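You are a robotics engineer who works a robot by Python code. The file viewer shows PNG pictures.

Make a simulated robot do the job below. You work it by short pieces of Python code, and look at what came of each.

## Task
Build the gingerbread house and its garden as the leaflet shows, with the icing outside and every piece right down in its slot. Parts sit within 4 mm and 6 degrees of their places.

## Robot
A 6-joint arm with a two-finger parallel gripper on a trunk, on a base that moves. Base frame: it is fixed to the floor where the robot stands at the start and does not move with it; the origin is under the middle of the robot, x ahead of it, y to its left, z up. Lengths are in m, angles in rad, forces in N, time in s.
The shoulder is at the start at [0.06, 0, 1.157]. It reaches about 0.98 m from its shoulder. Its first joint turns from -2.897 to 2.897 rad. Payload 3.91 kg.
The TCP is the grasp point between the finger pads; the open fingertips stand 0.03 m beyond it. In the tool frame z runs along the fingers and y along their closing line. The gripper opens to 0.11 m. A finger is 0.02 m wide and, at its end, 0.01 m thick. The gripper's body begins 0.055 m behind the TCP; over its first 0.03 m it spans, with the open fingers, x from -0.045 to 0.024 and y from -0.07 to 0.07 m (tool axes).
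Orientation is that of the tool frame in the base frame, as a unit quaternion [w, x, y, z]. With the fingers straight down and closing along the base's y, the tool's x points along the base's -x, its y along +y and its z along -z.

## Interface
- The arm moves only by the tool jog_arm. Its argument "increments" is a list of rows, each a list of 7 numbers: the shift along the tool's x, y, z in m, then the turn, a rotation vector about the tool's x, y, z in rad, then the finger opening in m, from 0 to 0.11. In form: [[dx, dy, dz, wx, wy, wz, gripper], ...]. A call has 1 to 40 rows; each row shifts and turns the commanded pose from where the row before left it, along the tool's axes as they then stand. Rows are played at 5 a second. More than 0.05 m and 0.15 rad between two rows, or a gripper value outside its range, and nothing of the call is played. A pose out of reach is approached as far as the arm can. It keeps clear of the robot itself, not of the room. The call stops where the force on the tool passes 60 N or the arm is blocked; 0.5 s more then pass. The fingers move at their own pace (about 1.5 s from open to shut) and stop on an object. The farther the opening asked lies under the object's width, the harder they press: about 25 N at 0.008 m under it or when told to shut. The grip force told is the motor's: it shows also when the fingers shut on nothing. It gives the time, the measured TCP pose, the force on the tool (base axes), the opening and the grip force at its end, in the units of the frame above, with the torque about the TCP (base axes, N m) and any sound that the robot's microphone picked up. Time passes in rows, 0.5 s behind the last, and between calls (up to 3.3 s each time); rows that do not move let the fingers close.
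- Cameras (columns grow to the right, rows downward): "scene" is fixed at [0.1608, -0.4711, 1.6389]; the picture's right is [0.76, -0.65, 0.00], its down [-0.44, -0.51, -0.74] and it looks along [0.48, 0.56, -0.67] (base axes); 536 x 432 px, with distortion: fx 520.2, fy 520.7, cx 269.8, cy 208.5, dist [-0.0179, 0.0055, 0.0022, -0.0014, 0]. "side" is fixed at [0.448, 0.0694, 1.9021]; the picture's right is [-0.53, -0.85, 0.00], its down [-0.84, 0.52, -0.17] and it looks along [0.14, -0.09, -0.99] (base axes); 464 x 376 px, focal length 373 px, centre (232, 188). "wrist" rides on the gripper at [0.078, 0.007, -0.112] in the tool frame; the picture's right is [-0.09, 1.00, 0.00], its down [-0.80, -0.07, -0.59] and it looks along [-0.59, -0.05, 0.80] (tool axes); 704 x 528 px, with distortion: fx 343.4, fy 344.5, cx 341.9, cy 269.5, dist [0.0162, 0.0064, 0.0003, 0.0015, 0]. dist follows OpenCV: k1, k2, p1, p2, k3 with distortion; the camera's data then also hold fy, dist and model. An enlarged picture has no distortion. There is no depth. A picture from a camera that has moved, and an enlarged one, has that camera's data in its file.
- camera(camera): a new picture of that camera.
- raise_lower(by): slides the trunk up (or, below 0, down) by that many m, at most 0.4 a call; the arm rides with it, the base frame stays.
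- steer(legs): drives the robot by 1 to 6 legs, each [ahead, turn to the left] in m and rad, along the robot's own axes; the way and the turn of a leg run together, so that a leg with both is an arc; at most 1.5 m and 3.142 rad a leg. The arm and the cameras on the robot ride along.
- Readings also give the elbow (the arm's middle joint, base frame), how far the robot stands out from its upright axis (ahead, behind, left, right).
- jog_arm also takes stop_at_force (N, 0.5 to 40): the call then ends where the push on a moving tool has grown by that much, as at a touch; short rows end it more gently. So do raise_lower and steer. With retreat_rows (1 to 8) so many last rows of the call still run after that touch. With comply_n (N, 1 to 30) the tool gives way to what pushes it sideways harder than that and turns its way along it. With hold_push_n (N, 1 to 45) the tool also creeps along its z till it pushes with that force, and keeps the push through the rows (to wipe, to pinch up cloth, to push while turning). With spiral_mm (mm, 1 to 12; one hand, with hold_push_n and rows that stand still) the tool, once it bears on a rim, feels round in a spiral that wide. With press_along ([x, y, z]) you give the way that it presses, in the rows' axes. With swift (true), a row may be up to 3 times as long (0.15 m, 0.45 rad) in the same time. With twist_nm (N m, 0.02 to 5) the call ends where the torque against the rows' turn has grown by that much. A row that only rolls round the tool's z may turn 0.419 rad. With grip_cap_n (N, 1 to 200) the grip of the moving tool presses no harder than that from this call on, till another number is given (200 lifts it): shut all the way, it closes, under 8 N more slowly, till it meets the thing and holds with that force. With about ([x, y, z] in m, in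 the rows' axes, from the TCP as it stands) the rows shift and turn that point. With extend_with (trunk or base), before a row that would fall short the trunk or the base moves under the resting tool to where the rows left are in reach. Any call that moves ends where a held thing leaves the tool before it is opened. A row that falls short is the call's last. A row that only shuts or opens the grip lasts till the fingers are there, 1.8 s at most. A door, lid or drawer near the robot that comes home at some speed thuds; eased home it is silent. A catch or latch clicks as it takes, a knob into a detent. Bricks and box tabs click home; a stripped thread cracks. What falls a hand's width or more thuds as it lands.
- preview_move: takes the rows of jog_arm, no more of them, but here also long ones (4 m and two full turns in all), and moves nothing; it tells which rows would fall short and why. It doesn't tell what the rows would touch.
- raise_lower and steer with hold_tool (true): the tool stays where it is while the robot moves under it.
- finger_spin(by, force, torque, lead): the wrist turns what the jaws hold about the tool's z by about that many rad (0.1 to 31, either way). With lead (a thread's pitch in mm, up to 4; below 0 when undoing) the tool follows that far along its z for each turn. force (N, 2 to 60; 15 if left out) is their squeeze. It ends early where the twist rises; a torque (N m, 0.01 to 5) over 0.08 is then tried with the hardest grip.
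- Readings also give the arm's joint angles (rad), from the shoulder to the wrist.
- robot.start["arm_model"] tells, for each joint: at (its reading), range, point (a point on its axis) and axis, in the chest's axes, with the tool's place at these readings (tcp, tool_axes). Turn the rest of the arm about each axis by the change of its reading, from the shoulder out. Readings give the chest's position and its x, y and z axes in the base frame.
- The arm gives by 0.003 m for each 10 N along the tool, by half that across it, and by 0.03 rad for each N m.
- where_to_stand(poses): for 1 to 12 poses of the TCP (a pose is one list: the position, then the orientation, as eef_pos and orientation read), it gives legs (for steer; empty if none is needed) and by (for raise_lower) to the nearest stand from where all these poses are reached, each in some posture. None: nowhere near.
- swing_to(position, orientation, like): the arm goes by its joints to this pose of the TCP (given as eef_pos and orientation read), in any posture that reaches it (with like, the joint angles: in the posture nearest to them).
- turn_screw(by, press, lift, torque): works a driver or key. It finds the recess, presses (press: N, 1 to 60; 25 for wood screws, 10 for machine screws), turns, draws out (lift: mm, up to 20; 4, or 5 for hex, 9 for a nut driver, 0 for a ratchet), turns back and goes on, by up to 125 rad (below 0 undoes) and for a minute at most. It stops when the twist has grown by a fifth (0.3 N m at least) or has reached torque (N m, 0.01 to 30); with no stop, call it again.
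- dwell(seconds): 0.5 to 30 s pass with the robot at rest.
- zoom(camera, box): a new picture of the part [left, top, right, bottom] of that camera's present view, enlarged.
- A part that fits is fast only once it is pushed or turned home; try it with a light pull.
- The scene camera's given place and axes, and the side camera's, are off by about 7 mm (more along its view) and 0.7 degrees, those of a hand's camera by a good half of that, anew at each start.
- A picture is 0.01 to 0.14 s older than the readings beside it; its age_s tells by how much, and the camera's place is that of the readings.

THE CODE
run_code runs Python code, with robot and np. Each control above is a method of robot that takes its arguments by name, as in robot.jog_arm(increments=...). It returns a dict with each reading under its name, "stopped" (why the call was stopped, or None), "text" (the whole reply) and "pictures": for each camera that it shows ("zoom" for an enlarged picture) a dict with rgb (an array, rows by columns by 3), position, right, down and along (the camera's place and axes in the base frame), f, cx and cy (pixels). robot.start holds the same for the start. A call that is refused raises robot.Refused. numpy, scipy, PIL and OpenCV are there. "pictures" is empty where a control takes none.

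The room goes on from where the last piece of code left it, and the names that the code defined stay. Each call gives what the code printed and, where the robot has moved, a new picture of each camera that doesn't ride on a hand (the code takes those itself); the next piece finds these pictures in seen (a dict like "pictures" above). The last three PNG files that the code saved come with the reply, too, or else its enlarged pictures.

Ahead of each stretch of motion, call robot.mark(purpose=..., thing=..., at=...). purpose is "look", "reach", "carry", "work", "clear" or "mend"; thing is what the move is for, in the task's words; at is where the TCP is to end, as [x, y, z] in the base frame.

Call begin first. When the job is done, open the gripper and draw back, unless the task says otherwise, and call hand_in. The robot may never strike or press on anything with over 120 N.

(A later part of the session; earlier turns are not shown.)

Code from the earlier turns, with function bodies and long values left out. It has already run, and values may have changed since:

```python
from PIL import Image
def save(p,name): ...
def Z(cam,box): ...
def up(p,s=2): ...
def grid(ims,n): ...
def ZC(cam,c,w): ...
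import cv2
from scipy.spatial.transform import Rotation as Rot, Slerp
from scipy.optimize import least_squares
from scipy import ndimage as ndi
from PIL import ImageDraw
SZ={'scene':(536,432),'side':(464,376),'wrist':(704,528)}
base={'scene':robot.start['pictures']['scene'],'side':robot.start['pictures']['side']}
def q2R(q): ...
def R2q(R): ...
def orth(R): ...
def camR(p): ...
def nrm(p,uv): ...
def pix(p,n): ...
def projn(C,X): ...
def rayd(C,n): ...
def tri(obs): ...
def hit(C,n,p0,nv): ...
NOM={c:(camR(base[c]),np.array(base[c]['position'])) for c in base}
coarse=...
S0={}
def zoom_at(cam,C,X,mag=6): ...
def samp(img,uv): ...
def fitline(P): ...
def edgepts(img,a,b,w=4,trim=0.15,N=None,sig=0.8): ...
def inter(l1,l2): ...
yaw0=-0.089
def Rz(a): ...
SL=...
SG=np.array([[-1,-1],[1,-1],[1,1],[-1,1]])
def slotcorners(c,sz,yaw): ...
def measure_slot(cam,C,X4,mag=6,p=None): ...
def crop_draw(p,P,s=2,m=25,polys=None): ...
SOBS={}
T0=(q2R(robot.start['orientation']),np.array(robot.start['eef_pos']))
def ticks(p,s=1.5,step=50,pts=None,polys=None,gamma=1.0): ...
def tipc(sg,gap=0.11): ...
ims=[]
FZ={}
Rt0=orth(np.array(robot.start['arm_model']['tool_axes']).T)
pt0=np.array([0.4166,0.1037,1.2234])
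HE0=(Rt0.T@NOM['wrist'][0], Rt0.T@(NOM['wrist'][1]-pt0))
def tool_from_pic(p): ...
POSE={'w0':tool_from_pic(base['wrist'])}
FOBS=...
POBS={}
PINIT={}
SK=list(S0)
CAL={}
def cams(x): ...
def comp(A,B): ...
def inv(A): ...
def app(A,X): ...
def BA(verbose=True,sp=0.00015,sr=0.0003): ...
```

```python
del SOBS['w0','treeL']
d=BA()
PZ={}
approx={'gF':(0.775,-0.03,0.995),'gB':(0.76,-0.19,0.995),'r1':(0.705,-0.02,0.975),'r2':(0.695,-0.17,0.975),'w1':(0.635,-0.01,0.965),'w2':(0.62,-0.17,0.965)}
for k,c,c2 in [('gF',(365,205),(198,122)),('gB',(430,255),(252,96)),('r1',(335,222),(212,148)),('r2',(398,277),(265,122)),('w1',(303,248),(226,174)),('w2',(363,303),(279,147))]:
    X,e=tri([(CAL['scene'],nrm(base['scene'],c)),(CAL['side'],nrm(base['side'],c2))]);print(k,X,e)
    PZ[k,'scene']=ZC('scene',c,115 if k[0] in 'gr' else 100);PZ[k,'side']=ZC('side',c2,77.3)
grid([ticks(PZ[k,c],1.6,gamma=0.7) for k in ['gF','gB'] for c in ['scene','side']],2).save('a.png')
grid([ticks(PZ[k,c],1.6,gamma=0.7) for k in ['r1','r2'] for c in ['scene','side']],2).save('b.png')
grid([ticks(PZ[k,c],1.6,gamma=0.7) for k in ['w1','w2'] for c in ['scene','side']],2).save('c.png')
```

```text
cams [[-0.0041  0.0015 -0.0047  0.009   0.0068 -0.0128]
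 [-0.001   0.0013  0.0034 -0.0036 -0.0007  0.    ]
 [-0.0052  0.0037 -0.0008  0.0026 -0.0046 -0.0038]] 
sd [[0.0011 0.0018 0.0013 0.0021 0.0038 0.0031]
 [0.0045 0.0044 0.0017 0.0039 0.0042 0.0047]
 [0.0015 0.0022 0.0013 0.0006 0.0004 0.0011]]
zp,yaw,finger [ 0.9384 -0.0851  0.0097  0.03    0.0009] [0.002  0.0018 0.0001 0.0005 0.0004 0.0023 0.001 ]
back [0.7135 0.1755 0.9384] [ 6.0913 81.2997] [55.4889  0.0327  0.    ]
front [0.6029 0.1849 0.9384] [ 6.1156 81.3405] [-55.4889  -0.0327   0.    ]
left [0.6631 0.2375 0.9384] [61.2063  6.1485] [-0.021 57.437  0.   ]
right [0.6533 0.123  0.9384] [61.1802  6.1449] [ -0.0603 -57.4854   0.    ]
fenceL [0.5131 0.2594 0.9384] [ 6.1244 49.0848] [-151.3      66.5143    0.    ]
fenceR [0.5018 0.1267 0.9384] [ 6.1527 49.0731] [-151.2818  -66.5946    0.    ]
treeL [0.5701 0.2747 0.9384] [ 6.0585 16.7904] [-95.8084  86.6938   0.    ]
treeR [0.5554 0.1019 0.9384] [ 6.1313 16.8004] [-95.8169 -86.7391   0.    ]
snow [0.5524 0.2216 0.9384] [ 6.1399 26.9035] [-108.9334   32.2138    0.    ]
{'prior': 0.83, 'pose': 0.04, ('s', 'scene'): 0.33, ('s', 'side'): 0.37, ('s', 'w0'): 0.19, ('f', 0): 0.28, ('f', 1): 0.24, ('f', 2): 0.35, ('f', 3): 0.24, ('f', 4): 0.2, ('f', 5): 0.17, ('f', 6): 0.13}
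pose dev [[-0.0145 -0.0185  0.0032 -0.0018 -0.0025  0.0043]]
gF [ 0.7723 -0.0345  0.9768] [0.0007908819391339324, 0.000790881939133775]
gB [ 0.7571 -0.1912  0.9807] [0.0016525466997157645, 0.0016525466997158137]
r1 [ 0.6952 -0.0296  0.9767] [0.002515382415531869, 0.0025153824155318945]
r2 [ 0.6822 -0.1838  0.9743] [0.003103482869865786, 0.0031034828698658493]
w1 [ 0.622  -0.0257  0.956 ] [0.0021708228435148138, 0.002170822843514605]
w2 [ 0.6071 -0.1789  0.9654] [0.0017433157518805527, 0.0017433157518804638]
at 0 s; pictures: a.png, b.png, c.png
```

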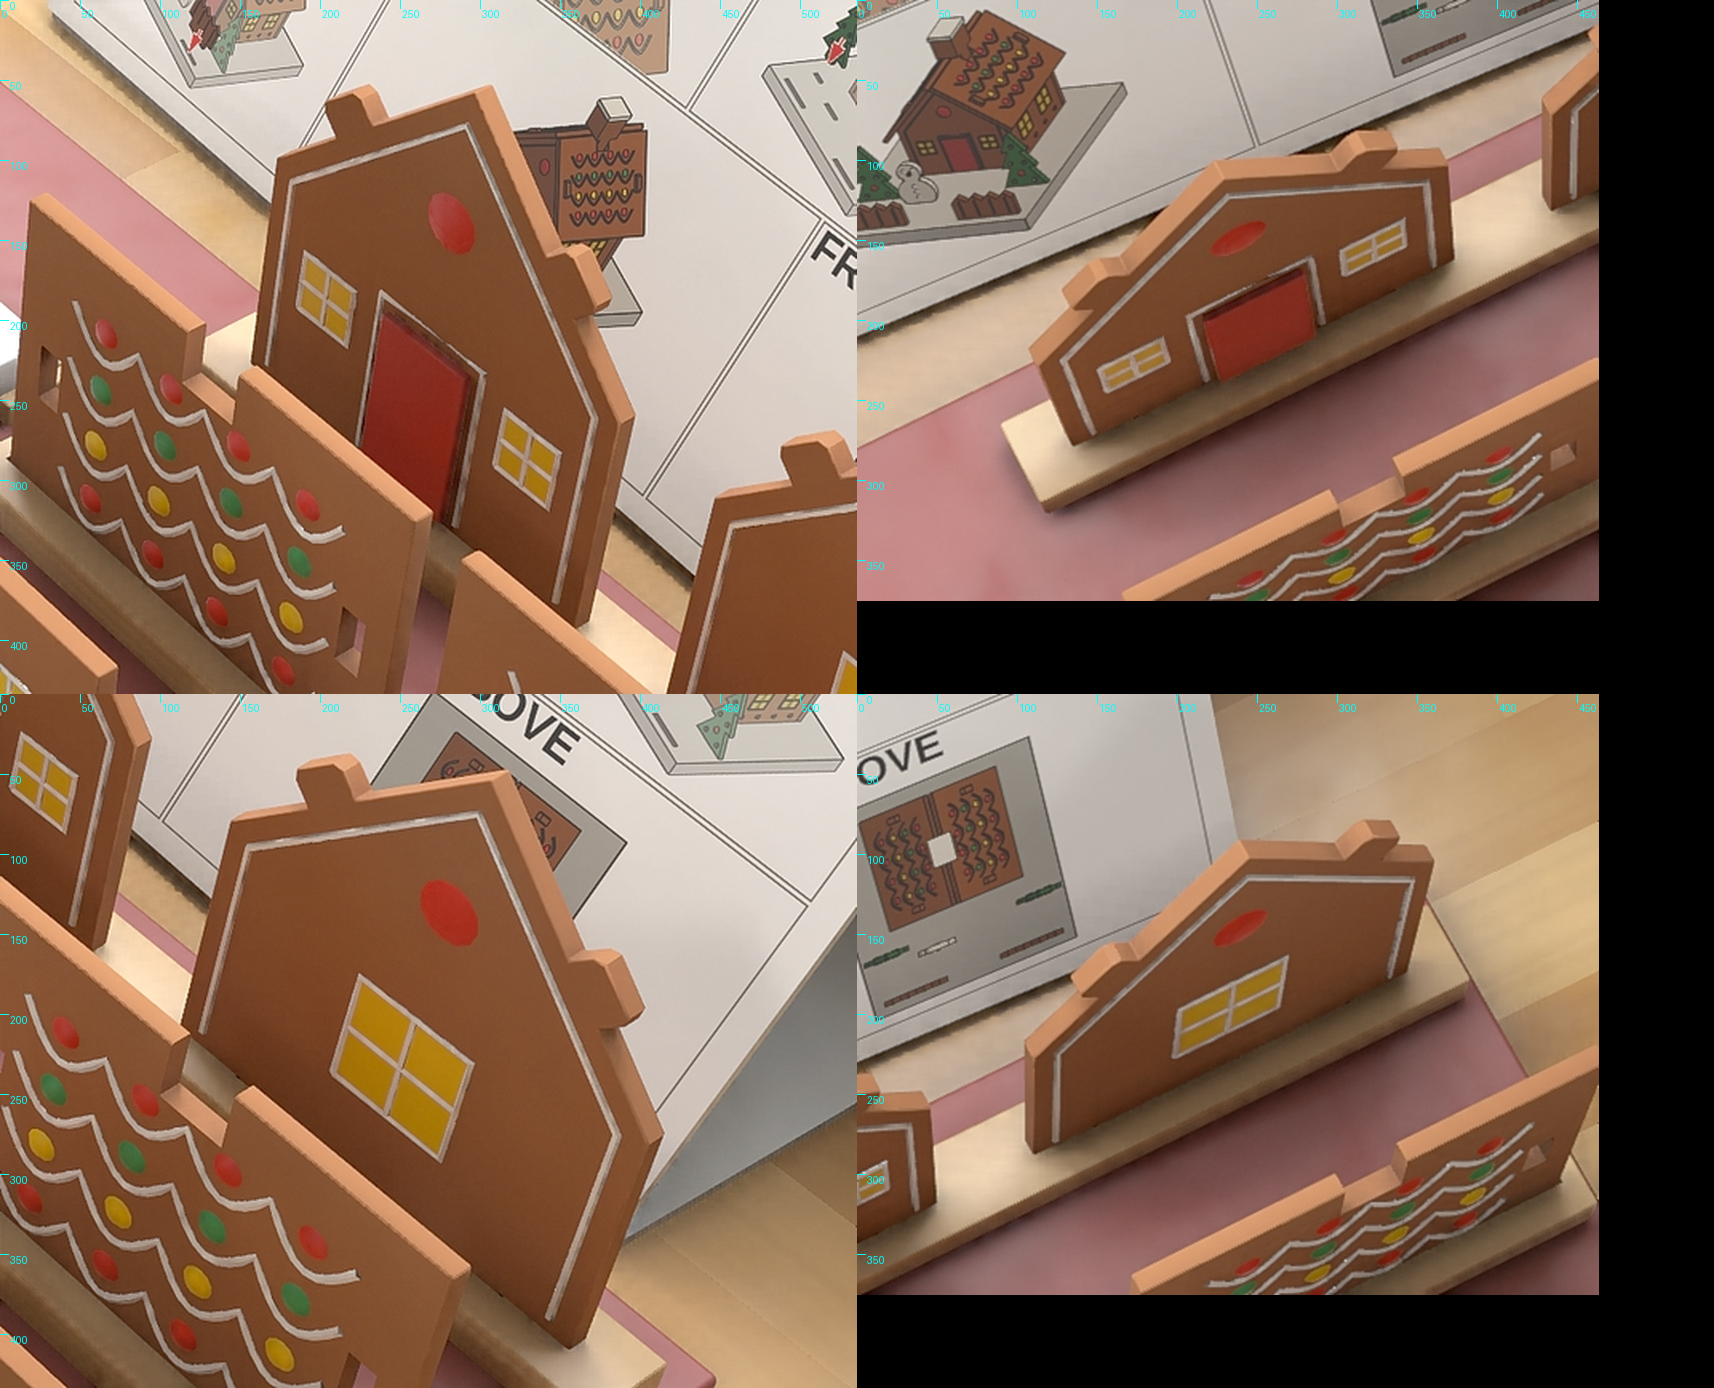

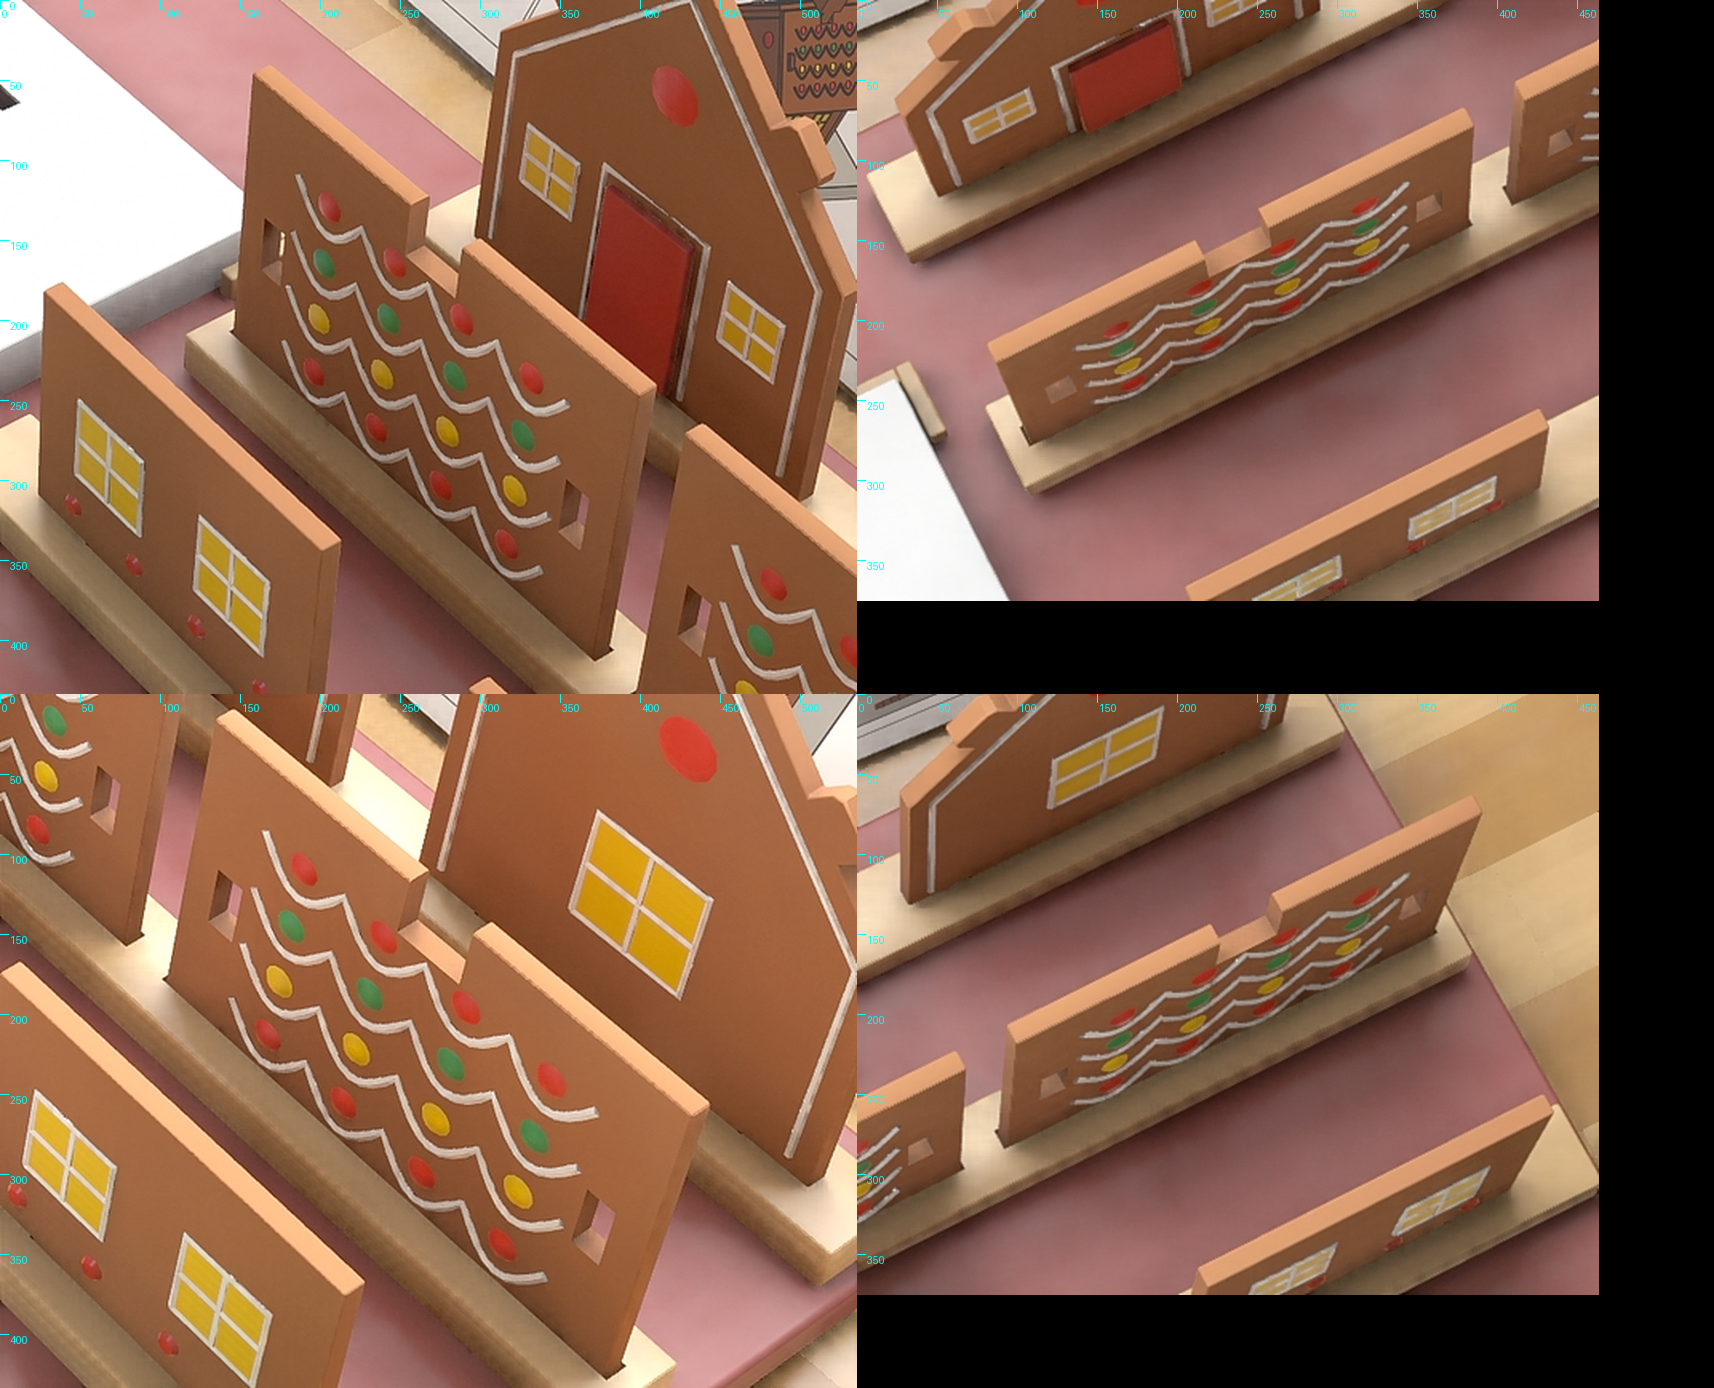

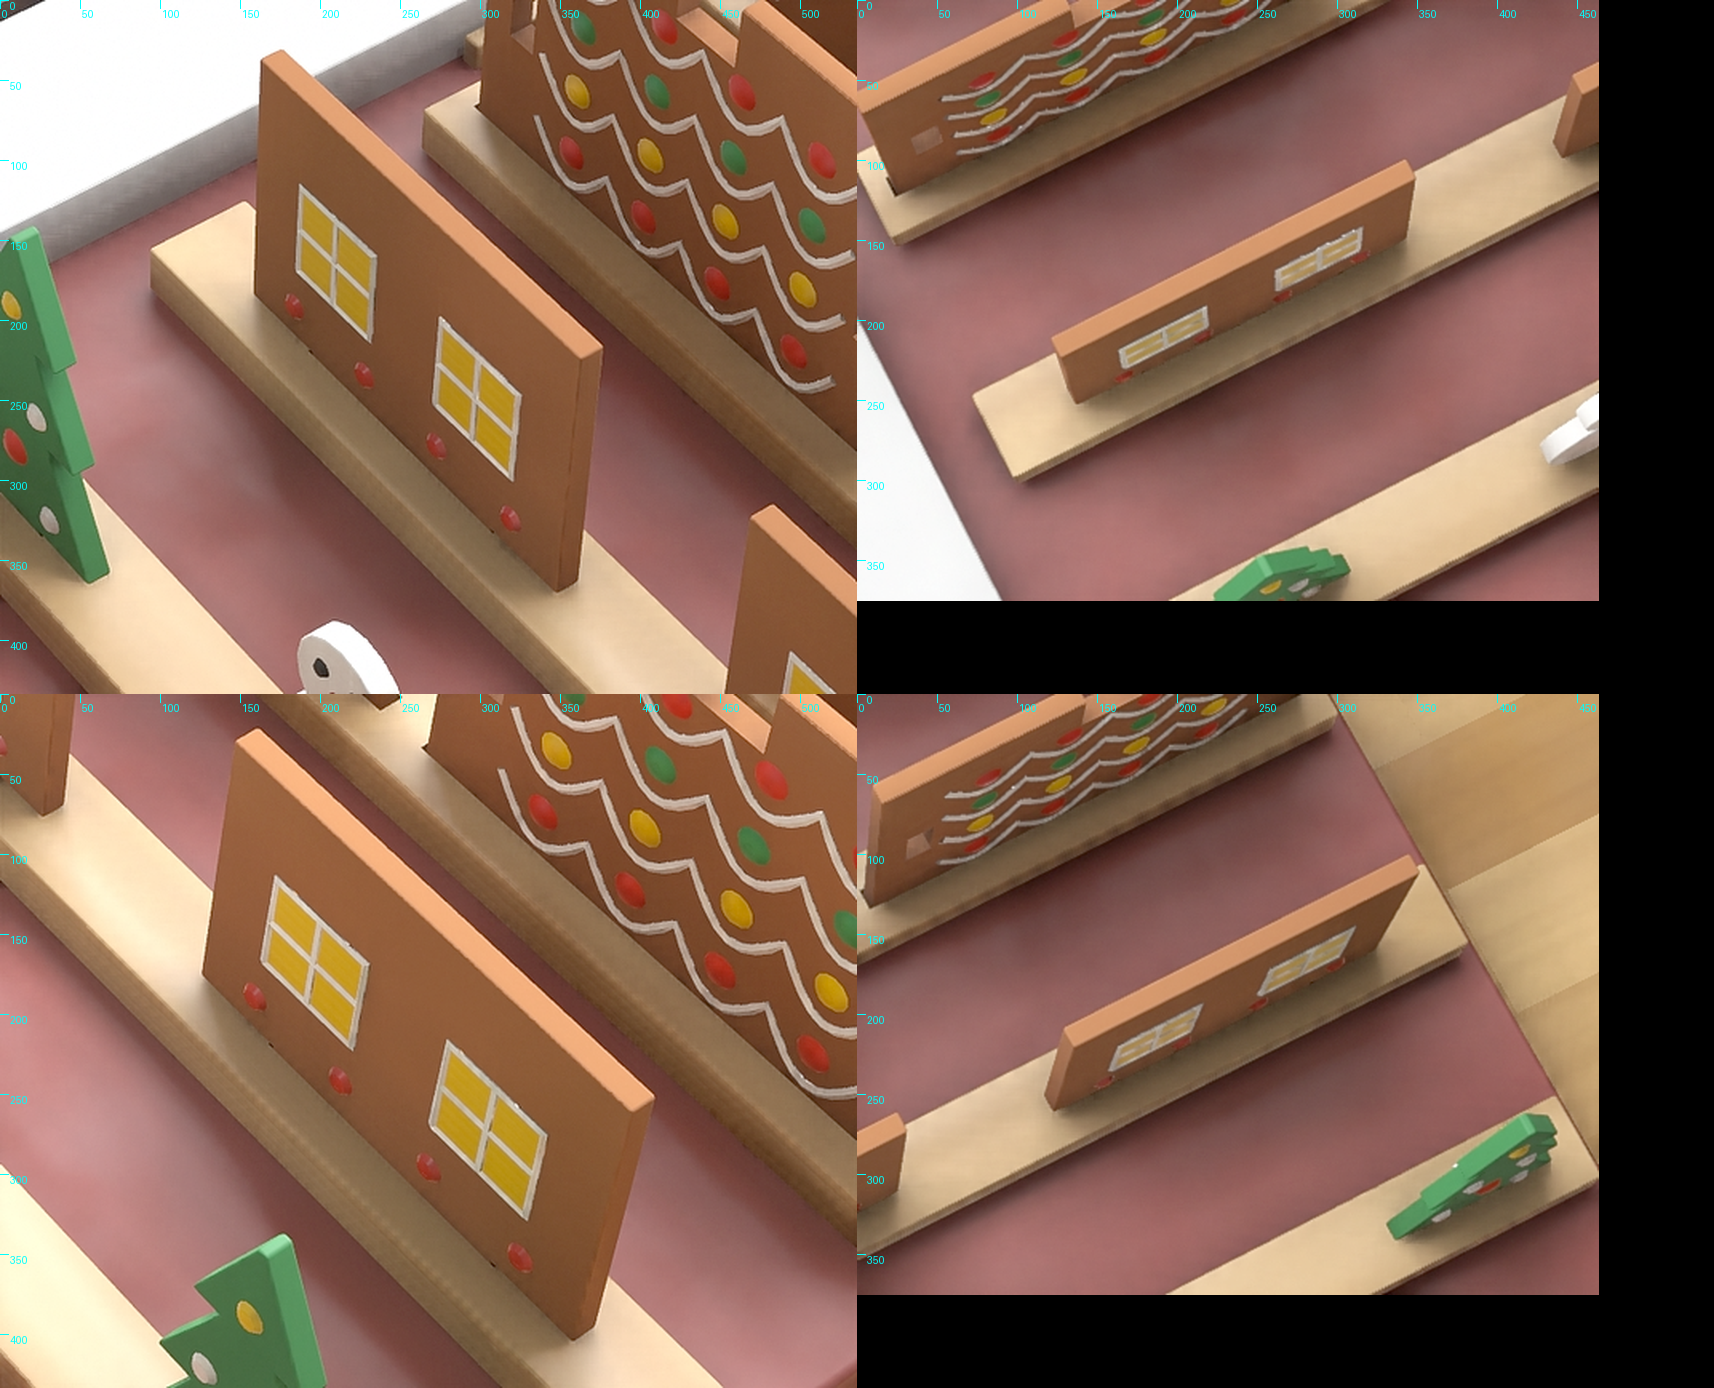

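```python
def blob(p,uv,R=25,merge=0):
    img=p['rgb'].astype(float);x,y=int(uv[0]),int(uv[1])
    x0,y0=max(0,x-R),max(0,y-R);sub=img[y0:y+R+1,x0:x+R+1];ch=sub/(sub.sum(-1,keepdims=True)+1)
    ch=ndi.gaussian_filter(ch,(0.7,0.7,0))
    c=ch[y-y0,x-x0];bg=np.median(ch.reshape(-1,3),0)
    m=np.linalg.norm(ch-c,axis=-1)<0.5*np.linalg.norm(bg-c)
    lab,n=ndi.label(m);m=ndi.binary_fill_holes(lab==lab[y-y0,x-x0]);yy,xx=np.nonzero(m)
    return np.array([xx.mean()+x0+.5,yy.mean()+y0+.5]),m.sum()
def g2(c,xy,row): return ((xy[0]-(857 if c=='side' else 0))/1.6,(xy[1]-694*row)/1.6)
seeds={'gFdot':('gF',0,(452,222),(1238,239)),'gBdot':('gB',1,(450,912),(1240,928)),
'r1g0':('r1',0,(324,264),(1121,348)),'r1g3':('r1',0,(522,435),(1366,227)),'r1y0':('r1',0,(319,318),(1127,366)),'r1y3':('r1',0,(514,490),(1366,247)),
'r2g0':('r2',1,(291,926),(1119,1040)),'r2g3':('r2',1,(534,1136),(1356,922)),'r2y0':('r2',1,(279,981),(1114,1062)),'r2y3':('r2',1,(518,1191),(1348,947))}
for nm,(k,row,a,b) in seeds.items():
    o={}
    for c,xy in (('scene',a),('side',b)):
        uv,ar=blob(PZ[k,c],g2(c,xy,row),35 if 'dot' in nm else 20);o[c]=nrm(PZ[k,c],uv);print(nm,c,uv-g2(c,xy,row),ar,end=' | ')
    X,e=tri([(CAL[c],o[c]) for c in o]);print(X,e[0]);POBS[nm]=o;PINIT[nm]=X
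d=BA()
def PF():
    return (Rz(CAL['yaw']),(CAL['slot']['back'][0]+CAL['slot']['front'][0])/2)
def toP(X): return app(inv(PF()),X)*1000
def frP(U): return app(PF(),np.asarray(U,float)/1000)
for k,X in CAL['pts'].items(): print(k,toP(X))
man={'gB':(1,[((230,823),(1034,1056)),((491,783),(1250,856)),((647,1146),(1434,862)),((568,1350),(1407,973))]),
'gF':(0,[((276,158),(1041,364)),((476,94),(1226,177)),((621,425),(1449,166)),((575,631),(1454,261))]),
'r1':(0,[((253,74),(996,362)),((638,396),(1474,124)),((595,657),(1470,224)),((234,335),(1030,441))]),
'r2':(1,[((217,719),(1015,1041)),((691,1116),(1482,813)),((606,1377),(1434,931)),((167,982),(1005,1146))]),
'w1':(0,[((261,59),(1060,356)),((581,361),(1415,176)),((557,592),(1407,237)),((254,294),(1076,404))]),
'w2':(1,[((237,737),(1073,1043)),((632,1113),(1419,871)),((574,1342),(1377,950)),((202,972),(1054,1111))])}
for k,(row,L) in man.items():
    for a,b in L:
        X,e=tri([(CAL['scene'],nrm(PZ[k,'scene'],g2('scene',a,row))),(CAL['side'],nrm(PZ[k,'side'],g2('side',b,row)))]);print(k,toP(X),round(e[0]*1000,2))
```

```text
gFdot scene [2.4212 3.3106] 660 | gFdot side [ 0.2443 -0.6857] 375 | [ 0.7687 -0.0402  1.0223] 0.00017529672374165908
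gBdot scene [-0.2793  0.7415] 1058 | gBdot side [-0.1367 -0.1219] 363 | [ 0.7551 -0.1903  1.0236] 7.908246602122356e-05
r1g0 scene [ 0.0915 -0.2256] 164 | r1g0 side [1.1024 0.5181] 83 | [0.6953 0.0029 0.9821] 3.3231868353089115e-05
r1g3 scene [0.6754 0.2769] 181 | r1g3 side [0.3133 0.1806] 81 | [ 0.6891 -0.0694  0.9821] 2.2920657048474315e-05
r1y0 scene [1.0815 1.5326] 138 | r1y0 side [ 0.9038 -0.4148] 91 | [0.6958 0.0026 0.9628] 6.1704130481762414e-06
r1y3 scene [0.4545 1.2386] 176 | r1y3 side [0.0592 0.1671] 95 | [ 0.6896 -0.0692  0.9627] 4.0198644178677764e-05
r2g0 scene [0.3493 0.1776] 214 | r2g0 side [0.3829 0.6044] 79 | [ 0.6824 -0.1478  0.9822] 3.7017290602591942e-06
r2g3 scene [0.478  0.7228] 239 | r2g3 side [0.7875 0.4375] 80 | [ 0.6763 -0.22    0.9819] 1.3091872096705817e-05
r2y0 scene [0.2237 0.5198] 233 | r2y0 side [0.5988 0.7095] 105 | [ 0.6826 -0.1477  0.9632] 5.452695002989054e-05
r2y3 scene [0.4045 0.6523] 220 | r2y3 side [-0.3628  0.0945] 82 | [ 0.6767 -0.2199  0.9628] 4.653183118897123e-05
cams [[-0.004   0.0013 -0.0047  0.0091  0.0069 -0.013 ]
 [-0.0019  0.0011  0.0033 -0.0031 -0.0012  0.    ]
 [-0.005   0.0038 -0.0008  0.0026 -0.0046 -0.0039]] 
sd [[0.0011 0.0017 0.0013 0.0021 0.0038 0.003 ]
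 [0.0041 0.0032 0.0017 0.0037 0.0027 0.0047]
 [0.0014 0.0021 0.0013 0.0006 0.0004 0.0011]]
zp,yaw,finger [ 0.9385 -0.0851  0.0097  0.03    0.0009] [0.002  0.0018 0.0001 0.0005 0.0004 0.0023 0.001 ]
back [0.7134 0.1756 0.9385] [ 6.0893 81.2902] [55.4731  0.0335  0.    ]
front [0.6028 0.1849 0.9385] [ 6.1142 81.3353] [-55.4731  -0.0335   0.    ]
left [0.663  0.2375 0.9385] [61.1905  6.1483] [-0.0184 57.4329  0.    ]
right [0.6532 0.123  0.9385] [61.1613  6.1441] [ -0.0608 -57.4796   0.    ]
fenceL [0.513  0.2594 0.9385] [ 6.1236 49.087 ] [-151.2675   66.5117    0.    ]
fenceR [0.5018 0.1268 0.9385] [ 6.1516 49.0693] [-151.2454  -66.5944    0.    ]
treeL [0.57   0.2748 0.9385] [ 6.0575 16.7915] [-95.7848  86.693    0.    ]
treeR [0.5553 0.102  0.9385] [ 6.1298 16.7985] [-95.7915 -86.7342   0.    ]
snow [0.5523 0.2216 0.9385] [ 6.1388 26.9033] [-108.9069   32.2105    0.    ]
{'prior': 0.83, 'pose': 0.04, ('s', 'scene'): 0.33, ('s', 'side'): 0.37, ('s', 'w0'): 0.19, ('f', 0): 0.29, ('f', 1): 0.24, ('f', 2): 0.34, ('f', 3): 0.24, ('f', 4): 0.2, ('f', 5): 0.16, ('f', 6): 0.13, ('p', 'scene'): 0.16, ('p', 'side'): 0.17}
pose dev [[-0.0149 -0.0181  0.0034 -0.0021 -0.0023  0.0044]]
gFdot [ 128.8059 -210.1897   83.8705]
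gBdot [ 128.0169 -360.9056   85.0864]
r1g0 [  51.9989 -173.5172   43.6702]
r1g3 [  52.046  -246.0811   43.6553]
r1y0 [  52.5243 -173.7361   24.324 ]
r1y3 [  52.433  -245.8411   24.1841]
r2g0 [  51.962  -324.7188   43.7184]
r2g3 [  52.0565 -397.1975   43.396 ]
r2y0 [  52.1716 -324.6262   24.7442]
r2y3 [  52.4533 -397.0237   24.2442]
gB [ 128.4846 -300.829    64.5948] 0.53
gB [ 128.3214 -361.3485  124.8517] 0.48
gB [ 128.4185 -421.1266   64.3838] 0.19
gB [ 128.0782 -420.9026   -5.4633] 0.0
gF [ 127.5819 -150.2504   66.21  ] 0.52
gF [ 128.1349 -210.423   125.4645] 0.35
gF [ 128.2994 -270.246    64.7446] 0.15
gF [ 128.6201 -269.7558   -6.0092] 0.34
r1 [  52.8601 -141.5118   82.0306] 0.18
r1 [  52.7077 -277.9896   82.2181] 0.45
r1 [  52.9232 -278.3748   -4.9396] 0.11
r1 [  53.865  -141.0206   -6.922 ] 0.37
r2 [  53.352  -292.5715   82.0139] 0.35
r2 [  52.5781 -428.8531   82.1223] 0.14
r2 [  53.328  -429.5438   -6.0787] 0.29
r2 [  53.3719 -292.3241   -6.5633] 0.11
w1 [ -22.6432 -158.4255   63.6133] 0.22
w1 [ -22.5446 -260.9051   63.0035] 0.45
w1 [ -22.9932 -260.9314   -4.7895] 0.15
w1 [ -22.733  -158.5208   -5.5705] 0.18
w2 [ -22.3545 -309.6676   64.59  ] 0.43
w2 [ -22.6579 -412.0296   63.2473] 0.36
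w2 [ -23.2037 -412.1919   -5.2549] 0.12
w2 [ -22.9816 -309.7734   -4.4496] 0.18
at 0 s; pictures: none, as the robot has not moved
```

```python
def rectify(cam,C,O,ea,eb,ra,rb,s=6,mag=None,gamma=0.7,p=None,gs=10):
    # O,ea,eb in plate mm; image x=a, y=-b
    a=np.arange(ra[0],ra[1],1/s)+.5/s;b=np.arange(rb[1],rb[0],-1/s)-.5/s
    U=np.array(O,float)+a[None,:,None]*np.array(ea,float)+b[:,None,None]*np.array(eb,float);X=frP(U);n=projn(C,X)
    if p is None:
        ext=(n.reshape(-1,2).max(0)-n.reshape(-1,2).min(0))*base[cam]['f']
        mg=mag or min(6,SZ[cam][0]/ext[0],SZ[cam][1]/ext[1]);p=zoom_at(cam,C,X.mean((0,1)),max(1.05,mg))
    im=samp(p['rgb'].astype(float),pix(p,n));im=Image.fromarray((255*(im/255)**gamma).astype(np.uint8));d=ImageDraw.Draw(im,'RGBA')
    for x in range(int(np.ceil(ra[0]/gs))*gs,int(ra[1]),gs): d.line([(x-ra[0])*s,0,(x-ra[0])*s,im.height],fill=(0,255,255,70));d.text(((x-ra[0])*s+2,2),str(x),fill=(0,0,255))
    for y in range(int(np.ceil(rb[0]/gs))*gs,int(rb[1]),gs): d.line([0,(rb[1]-y)*s,im.width,(rb[1]-y)*s],fill=(0,255,255,70));d.text((2,(rb[1]-y)*s),str(y),fill=(0,0,255))
    return im
rectify('scene',CAL['scene'],(128.3,-361,-5),(0,-1,0),(0,0,1),(-70,70),(-10,140),7,mag=4.8).save('a.png')
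rectify('scene',CAL['scene'],(52.9,-360.8,-5),(0,-1,0),(0,0,1),(-75,75),(-15,95),8,mag=5).save('b.png')
ims=[]
for v in(-180,-285,-392): ims.append(rectify('scene',CAL['scene'],(-98.2,v,-5),(0,-1,0),(0,0,1),(-45,45),(-10,80),5))
for v in(-190,-285,-380): ims.append(rectify('scene',CAL['scene'],(-173.6,v,-5),(0,-1,0),(0,0,1),(-45,45),(-10,80),5))
grid(ims,3).save('c.png')
```

```text
at 0 s; pictures: a.png, b.png, c.png
```

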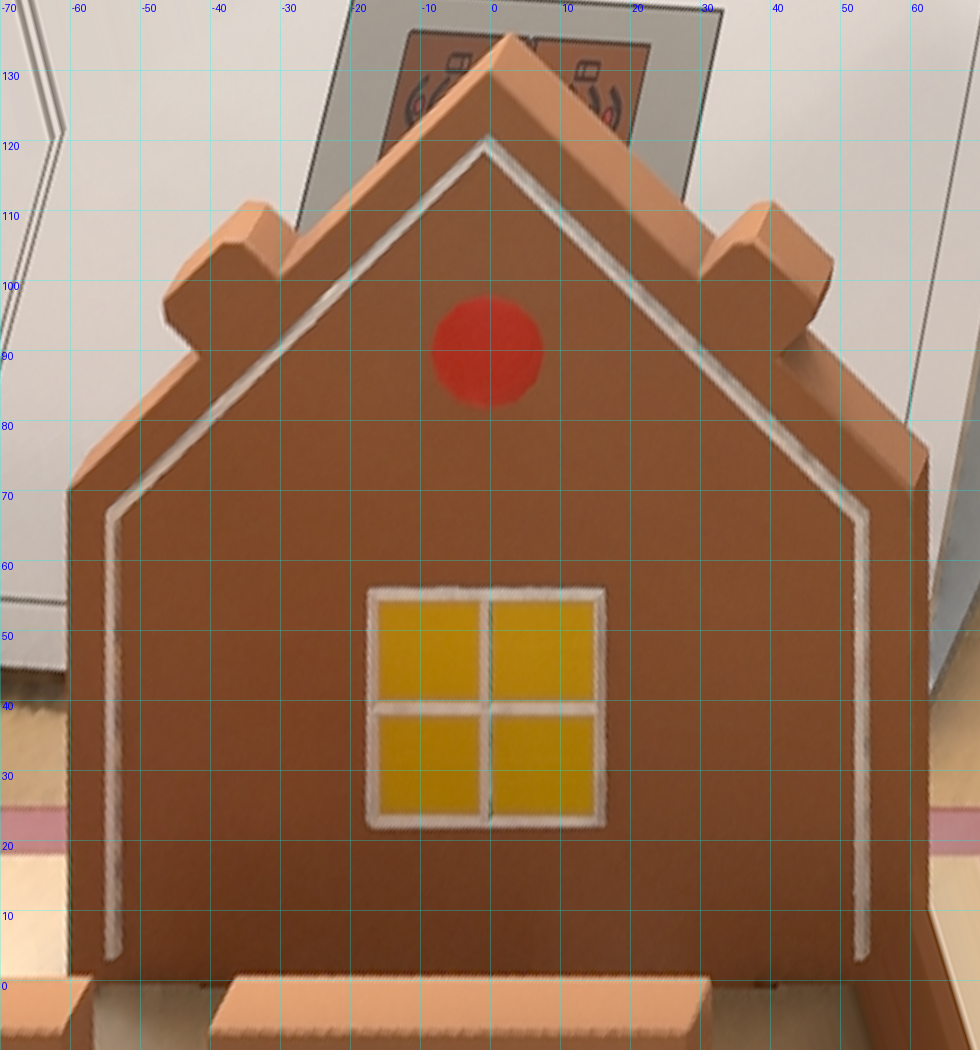

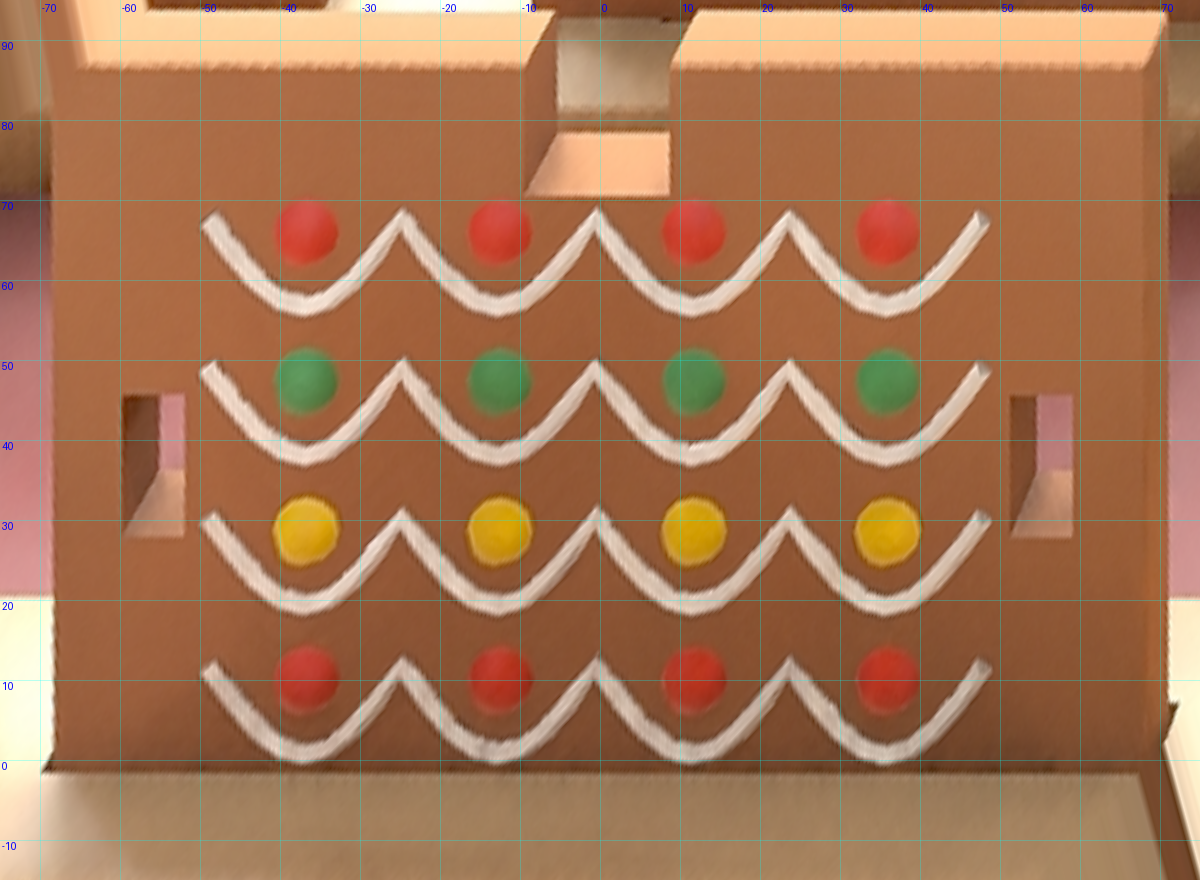

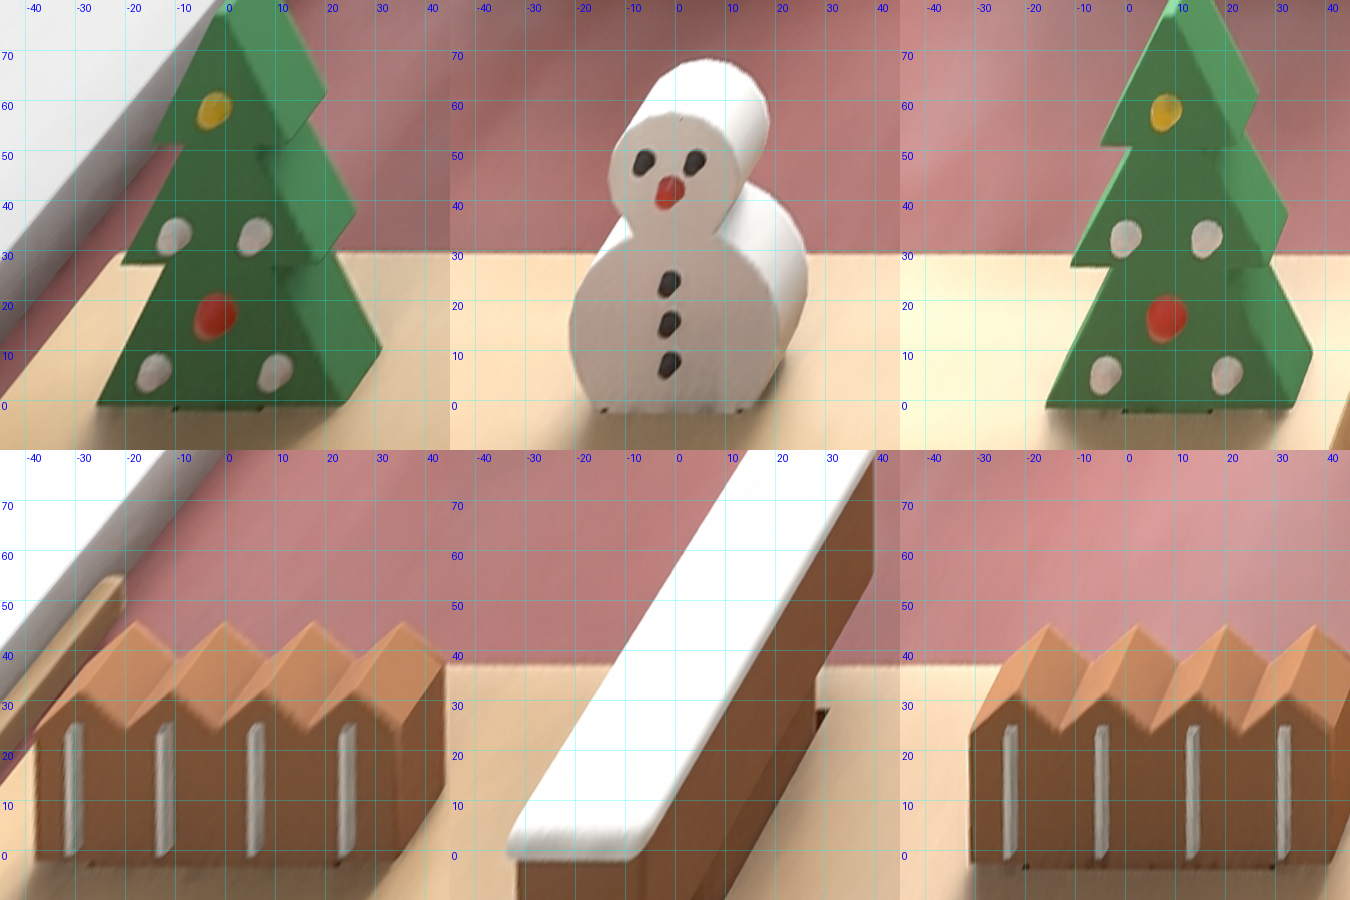

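```python
def sym(h): 
    h=[tuple(x) for x in h]; m=[(-a,b) for a,b in h[::-1] if abs(a)>1e-6]; return np.array(h+m,float)
q=np.sqrt(.5)
def gs_(s,n): return (s*q+n*q,130.4-s*q+n*q)
TAB=10
def foot(w): return [(w/2-1.5,-TAB),(w/2,-TAB+1.5),(w/2,0)]
def arc(c,r,a0,a1,n): return [(r*np.cos(a),c+r*np.sin(a)) for a in np.radians(np.linspace(a0,a1,n))]
def mkshapes():
    global SH
    SH={'gable':[sym(foot(80)+[(60.2,0),(60.2,70.2),gs_(58.5,0),gs_(58.5,7),gs_(56.5,9),gs_(44.5,9),gs_(42.5,7),gs_(42.5,0),(0,130.4)])],
    'wall':[sym(foot(60)+[(51.3,0),(51.3,69)])],
    'roof':[sym([(68.3,-97),(68.3,0),(9,0),(9,-16.2)])]+[np.array([(s*55.5-4,-59),(s*55.5-4,-41.2),(s*55.5+4,-41.2),(s*55.5+4,-59)]) for s in(1,-1)],
    'tree':[sym(foot(15.6)+[(25,0),(11.5,28.4),(20,28.4),(7.5,52.3),(13.8,52.3),(0,80.5)])],
    'fence':[sym(foot(48)+[(36.2,0),(36.2,26),(27.15,34),(18.1,26),(9.05,34),(0,26)])],
    'snow':[sym(foot(25.7)+[(15.5,0)]+arc(16,21,-30,66,8)+arc(46.5,13,-50,90,10))]}
    for k in SH: SH[k][0][np.abs(SH[k][0])<1e-6]=0
    global MASK
    MASK={}
    for k,L in SH.items():
        m=np.zeros((2600,1600),np.uint8)
        for i,P in enumerate(L): cv2.fillPoly(m,[np.round((P+[80,110])*10).astype(np.int32)],1 if i==0 else 0)
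        MASK[k]=cv2.erode(m,np.ones((5,5),np.uint8))>0
mkshapes()
TH=5.6
KIND={'gB':'gable','gF':'gable','r1':'roof','r2':'roof','w1':'wall','w2':'wall','t1':'tree','t2':'tree','sn':'snow','f1':'fence','f2':'fence'}
I3=np.eye(3)
PP={'gB':(131.1,-361,-5),'gF':(131.1,-210.2,-5),'r1':(55.7,-209.8,82),'r2':(55.7,-360.6,82),'w1':(-19.8,-209.7,-5),'w2':(-19.8,-360.9,-5),'t1':(-95.6,-179.2,-5.5),'sn':(-95.6,-284.6,-5.5),'t2':(-95.6,-401,-5.5),'f1':(-171.3,-189,-5.5),'f2':(-171.3,-385.5,-5.5)}
PP={k:(I3.copy(),np.array(v,float)) for k,v in PP.items()}   # plate frame, mm
def edge_samples(kind,th,step=1.5):
    P=[];D=[];N=[]
    for poly in SH[kind]:
        for i in range(len(poly)):
            a,b=poly[i],poly[(i+1)%len(poly)];L=np.linalg.norm(b-a)
            if L<2.5: continue
            d=(b-a)/L;n=np.array([d[1],-d[0]])
            ts=np.linspace(1.2,L-1.2,max(1,int((L-2.4)/step)+1)) if L>4 else [L/2]
            for t in ts:
                for s in(-1,1): P.append(np.r_[s*th/2,a+d*t]);D.append(np.r_[0,d]);N.append(np.r_[0,n])
    return np.array(P),np.array(D),np.array(N)
def occluded(X,c,kind,T,th):
    Xl=app(inv(T),X);cl=app(inv(T),c);d=cl-Xl;d/=np.linalg.norm(d,axis=1,keepdims=True);h=th/2-0.15
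    dx=np.where(np.abs(d[:,0])<1e-6,1e-6,d[:,0]);t1=(-h-Xl[:,0])/dx;t2=(h-Xl[:,0])/dx
    lo=np.maximum(np.minimum(t1,t2),0.2);hi=np.minimum(np.maximum(t1,t2),400);ok=hi>lo;occ=np.zeros(len(X),bool)
    for f in np.linspace(0,1,40):
        Y=Xl+d*(lo+(hi-lo)*f*f)[:,None];ij=np.round((Y[:,1:]+[80,110])*10).astype(int)
        ins=ok&(ij[:,0]>=0)&(ij[:,0]<1600)&(ij[:,1]>=0)&(ij[:,1]<2600);occ[ins]|=MASK[kind][ij[ins,1],ij[ins,0]]
    return occ
def boxocc(X,c,T,lo,hi):
    Xl=app(inv(T),X);d=app(inv(T),c)-Xl;d=np.where(np.abs(d)<1e-9,1e-9,d)
    t1=(np.array(lo)-Xl)/d;t2=(np.array(hi)-Xl)/d;a=np.minimum(t1,t2).max(1);b=np.maximum(t1,t2).min(1)
    return (b>np.maximum(a,0))&(a<1)
def Pm(C):  # base-frame pose -> plate frame mm
    A=comp(inv(PF()),C);return (A[0],A[1]*1000)
def Bm(T): return comp(PF(),(T[0],np.asarray(T[1],float)/1000))
def visible(name,T,Cp,th,tool=None,zmin=None,gap=6):
    P,D,N=edge_samples(KIND[name],th);X=app(T,P);cl=app(inv(T),Cp[1]);v=cl-P
    vis=((v[:,0]*P[:,0])>0)|((v*N).sum(1)>0)
    vis&=~occluded(X,Cp[1],KIND[name],T,th)
    for k in PP:
        if k!=name: vis&=~occluded(X,Cp[1],KIND[k],PP[k],th+2)
    if zmin is not None: vis&=X[:,2]>zmin
    if tool is not None:
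        vis&=~boxocc(X,Cp[1],tool,(-12,gap/2-0.5,-60),(12,gap/2+17,32));vis&=~boxocc(X,Cp[1],tool,(-12,-gap/2-17,-60),(12,-gap/2+0.5,32));vis&=~boxocc(X,Cp[1],tool,(-47,-72,-300),(24,72,-54))
    return P[vis],D[vis],N[vis]
def fitpiece(name,views,T=None,tool=None,zmin=None,free_th=False,ws=(6,4,2.5,2),prior=(0.05,5),gap=6,sel=None):
    # views: list of (C base, picture)
    T=T or PP[name];T0_=T;th=TH;x=np.zeros(9)
    def TT(x): return (T0_[0]@Rot.from_rotvec(x[:3]).as_matrix(),T0_[1]+x[3:6])
    def mod(P,N,x):
        Q=P.copy();Q[:,0]*=(1+x[6]/TH);Q+=N*x[7];Q[:,1:]*=(1+x[8]);return Q
    for w in ws:
        data=[]
        for C,p in views:
            Cp=Pm(C);P,D,N=visible(name,TT(x),Cp,TH,tool,zmin,gap)
            if sel is not None: m=sel(P);P,D,N=P[m],D[m],N[m]
            if len(P)==0: continue
            Q=mod(P,N,x);uv=pix(p,projn(Cp,app(TT(x),Q)));t=pix(p,projn(Cp,app(TT(x),Q+D*0.5)))-uv;t/=np.linalg.norm(t,axis=1,keepdims=True);n=np.c_[-t[:,1],t[:,0]]
            H,W=p['rgb'].shape[:2];m=(uv[:,0]>8)&(uv[:,0]<W-8)&(uv[:,1]>8)&(uv[:,1]<H-8)
            P,N,uv,n=P[m],N[m],uv[m],n[m]
            if len(P)==0: continue
            ss=np.arange(-w-3,w+3.01,0.25);img=ndi.gaussian_filter(p['rgb'].astype(float),(0.6,0.6,0))
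            V=samp(img,uv[:,None]+ss[None,:,None]*n[:,None]);g=np.linalg.norm(ndi.gaussian_filter1d(V,2.5,axis=1,order=1,mode='nearest'),axis=-1)*4
            gi=g[:,12:-12];i=gi.argmax(1);ok=(i>0)&(i<gi.shape[1]-1)&(gi.max(1)>4);s=ss[12+i]
            data.append((Cp,p,P[ok],N[ok],(uv+s[:,None]*n)[ok],n[ok],np.minimum(1,gi.max(1)[ok]/15)))
        def res(x):
            o=[(((pix(p,projn(Cp,app(TT(x),mod(P,N,x))))-e)*n).sum(1))*wt for Cp,p,P,N,e,n,wt in data]
            return np.concatenate(o+[x[:3]/prior[0],x[3:6]/prior[1],[x[6]*(0.1 if free_th else 300),x[7]*(0.1 if free_th else 300),x[8]*(10 if free_th else 30000)]])
        def rho(z):
            r=np.vstack([np.log1p(z),1/(1+z),-1/(1+z)**2]);r[0,-9:]=z[-9:];r[1,-9:]=1;r[2,-9:]=0;return r
        s=least_squares(res,x,loss=rho,f_scale=max(0.5,w/4),x_scale=[.01]*3+[1]*5+[.01]);x=s.x
    r=res(x)[:-9];sd=np.sqrt(np.diag(np.linalg.pinv(s.jac.T@s.jac)))
    return TT(x),dict(n=len(r),med=round(float(np.median(np.abs(r))),2),th=round(TH+x[6],2),grow=round(x[7],2),sc=round(x[8],4),sd=sd[:6].round(4))
def overlay(name,T,C,p,s=1.5,tool=None,zmin=None,gap=6,extra=None):
    Cp=Pm(C);P,D,N=visible(name,T,Cp,TH,tool,zmin,gap);im=ticks(p,s,0,gamma=0.75);d=ImageDraw.Draw(im)
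    for u in pix(p,projn(Cp,app(T,P)))*s: d.rectangle([u[0]-.5,u[1]-.5,u[0]+.5,u[1]+.5],fill=(0,255,255))
    if extra is not None:
        for u in pix(p,projn(Cp,extra))*s: d.ellipse([u[0]-1.5,u[1]-1.5,u[0]+1.5,u[1]+1.5],fill=(255,0,255))
    return im
def rv(R): return np.degrees(Rot.from_matrix(R).as_rotvec())
CEN={'gable':62,'wall':35,'roof':-43,'tree':35,'fence':15,'snow':28}
RV={}
ims=[]
for k in PP:
    X=frP(app(PP[k],[0,0,CEN[KIND[k]]]))
    RV[k]=[('scene',zoom_at('scene',CAL['scene'],X,4.6 if k[0] in 'gr' else 5.3 if k[0]=='w' else 6)),('side',zoom_at('side',CAL['side'],X,6))]
    if k in('f1','f2','t1','t2'): RV[k].append(('w0',zoom_at('wrist',CAL['w0'],X,4)))
    T,info=fitpiece(k,[(CAL[c],p) for c,p in RV[k]],zmin=-3.5,free_th=True);print(k,T[1].round(2),rv(T[0]).round(2),info)
    PP[k]=T
    if k in('gB','t1','sn','f1'): ims+=[overlay(k,T,CAL[c],p,1.2,zmin=-3.5) for c,p in RV[k][:2]]
grid(ims[:4],2).save('a.png');grid(ims[4:],2).save('b.png')
```

```text
gB [ 131.04 -360.94   -5.26] [-0.01 -0.08  0.03] {'n': 697, 'med': 0.23, 'th': np.float64(5.7), 'grow': np.float64(-0.19), 'sc': np.float64(0.0031), 'sd': array([0.0009, 0.001 , 0.0008, 0.0813, 0.0527, 0.2259])}
gF [ 131.13 -209.67   -5.11] [ 0.04 -0.11 -0.01] {'n': 716, 'med': 0.25, 'th': np.float64(5.68), 'grow': np.float64(0.02), 'sc': np.float64(0.0002), 'sd': array([0.001 , 0.0011, 0.0009, 0.0958, 0.0626, 0.2017])}
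r1 [  55.44 -209.67   82.2 ] [ 0.01  0.06 -0.05] {'n': 843, 'med': 0.24, 'th': np.float64(5.67), 'grow': np.float64(0.08), 'sc': np.float64(-0.0022), 'sd': array([0.0012, 0.0013, 0.0007, 0.0523, 0.0596, 0.1097])}
r2 [  55.39 -360.85   82.13] [-0.03 -0.   -0.01] {'n': 845, 'med': 0.25, 'th': np.float64(5.66), 'grow': np.float64(0.08), 'sc': np.float64(-0.0024), 'sd': array([0.0011, 0.0012, 0.0006, 0.0505, 0.0547, 0.0993])}
w1 [ -20.32 -209.66   -5.31] [-0.11  0.17 -0.1 ] {'n': 522, 'med': 0.18, 'th': np.float64(5.74), 'grow': np.float64(0.02), 'sc': np.float64(-0.0023), 'sd': array([0.0021, 0.0018, 0.001 , 0.1021, 0.0768, 1.5062])}
w2 [ -20.34 -360.78   -5.42] [0.03 0.2  0.01] {'n': 504, 'med': 0.23, 'th': np.float64(5.72), 'grow': np.float64(-0.0), 'sc': np.float64(-0.003), 'sd': array([0.0017, 0.0017, 0.0008, 0.0881, 0.071 , 1.5048])}
t1 [ -95.73 -179.39   -7.57] [ 0.06 -0.08 -0.01] {'n': 523, 'med': 0.24, 'th': np.float64(5.47), 'grow': np.float64(-0.31), 'sc': np.float64(0.0357), 'sd': array([0.0015, 0.0014, 0.0026, 0.0742, 0.0876, 0.4722])}
sn [ -95.93 -285.28   -6.84] [-0.36  0.2   0.06] {'n': 142, 'med': 0.27, 'th': np.float64(5.61), 'grow': np.float64(-0.27), 'sc': np.float64(0.0147), 'sd': array([0.0073, 0.0044, 0.0038, 0.174 , 0.2202, 0.4218])}
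t2 [ -95.74 -400.79   -7.06] [ 0.15 -0.02  0.14] {'n': 513, 'med': 0.27, 'th': np.float64(5.48), 'grow': np.float64(-0.26), 'sc': np.float64(0.0214), 'sd': array([0.0013, 0.0013, 0.0025, 0.0715, 0.0725, 0.3667])}
f1 [-171.58 -189.35   -5.36] [ 0.25  0.32 -0.  ] {'n': 461, 'med': 0.23, 'th': np.float64(5.6), 'grow': np.float64(-0.12), 'sc': np.float64(-0.0021), 'sd': array([0.0034, 0.0034, 0.0012, 0.0884, 0.0789, 0.1204])}
f2 [-171.41 -385.7    -5.53] [ 0.37 -0.03  0.08] {'n': 457, 'med': 0.27, 'th': np.float64(5.55), 'grow': np.float64(-0.25), 'sc': np.float64(0.0023), 'sd': array([0.0032, 0.003 , 0.0011, 0.0716, 0.0865, 0.1684])}
at 0 s; pictures: a.png, b.png
```

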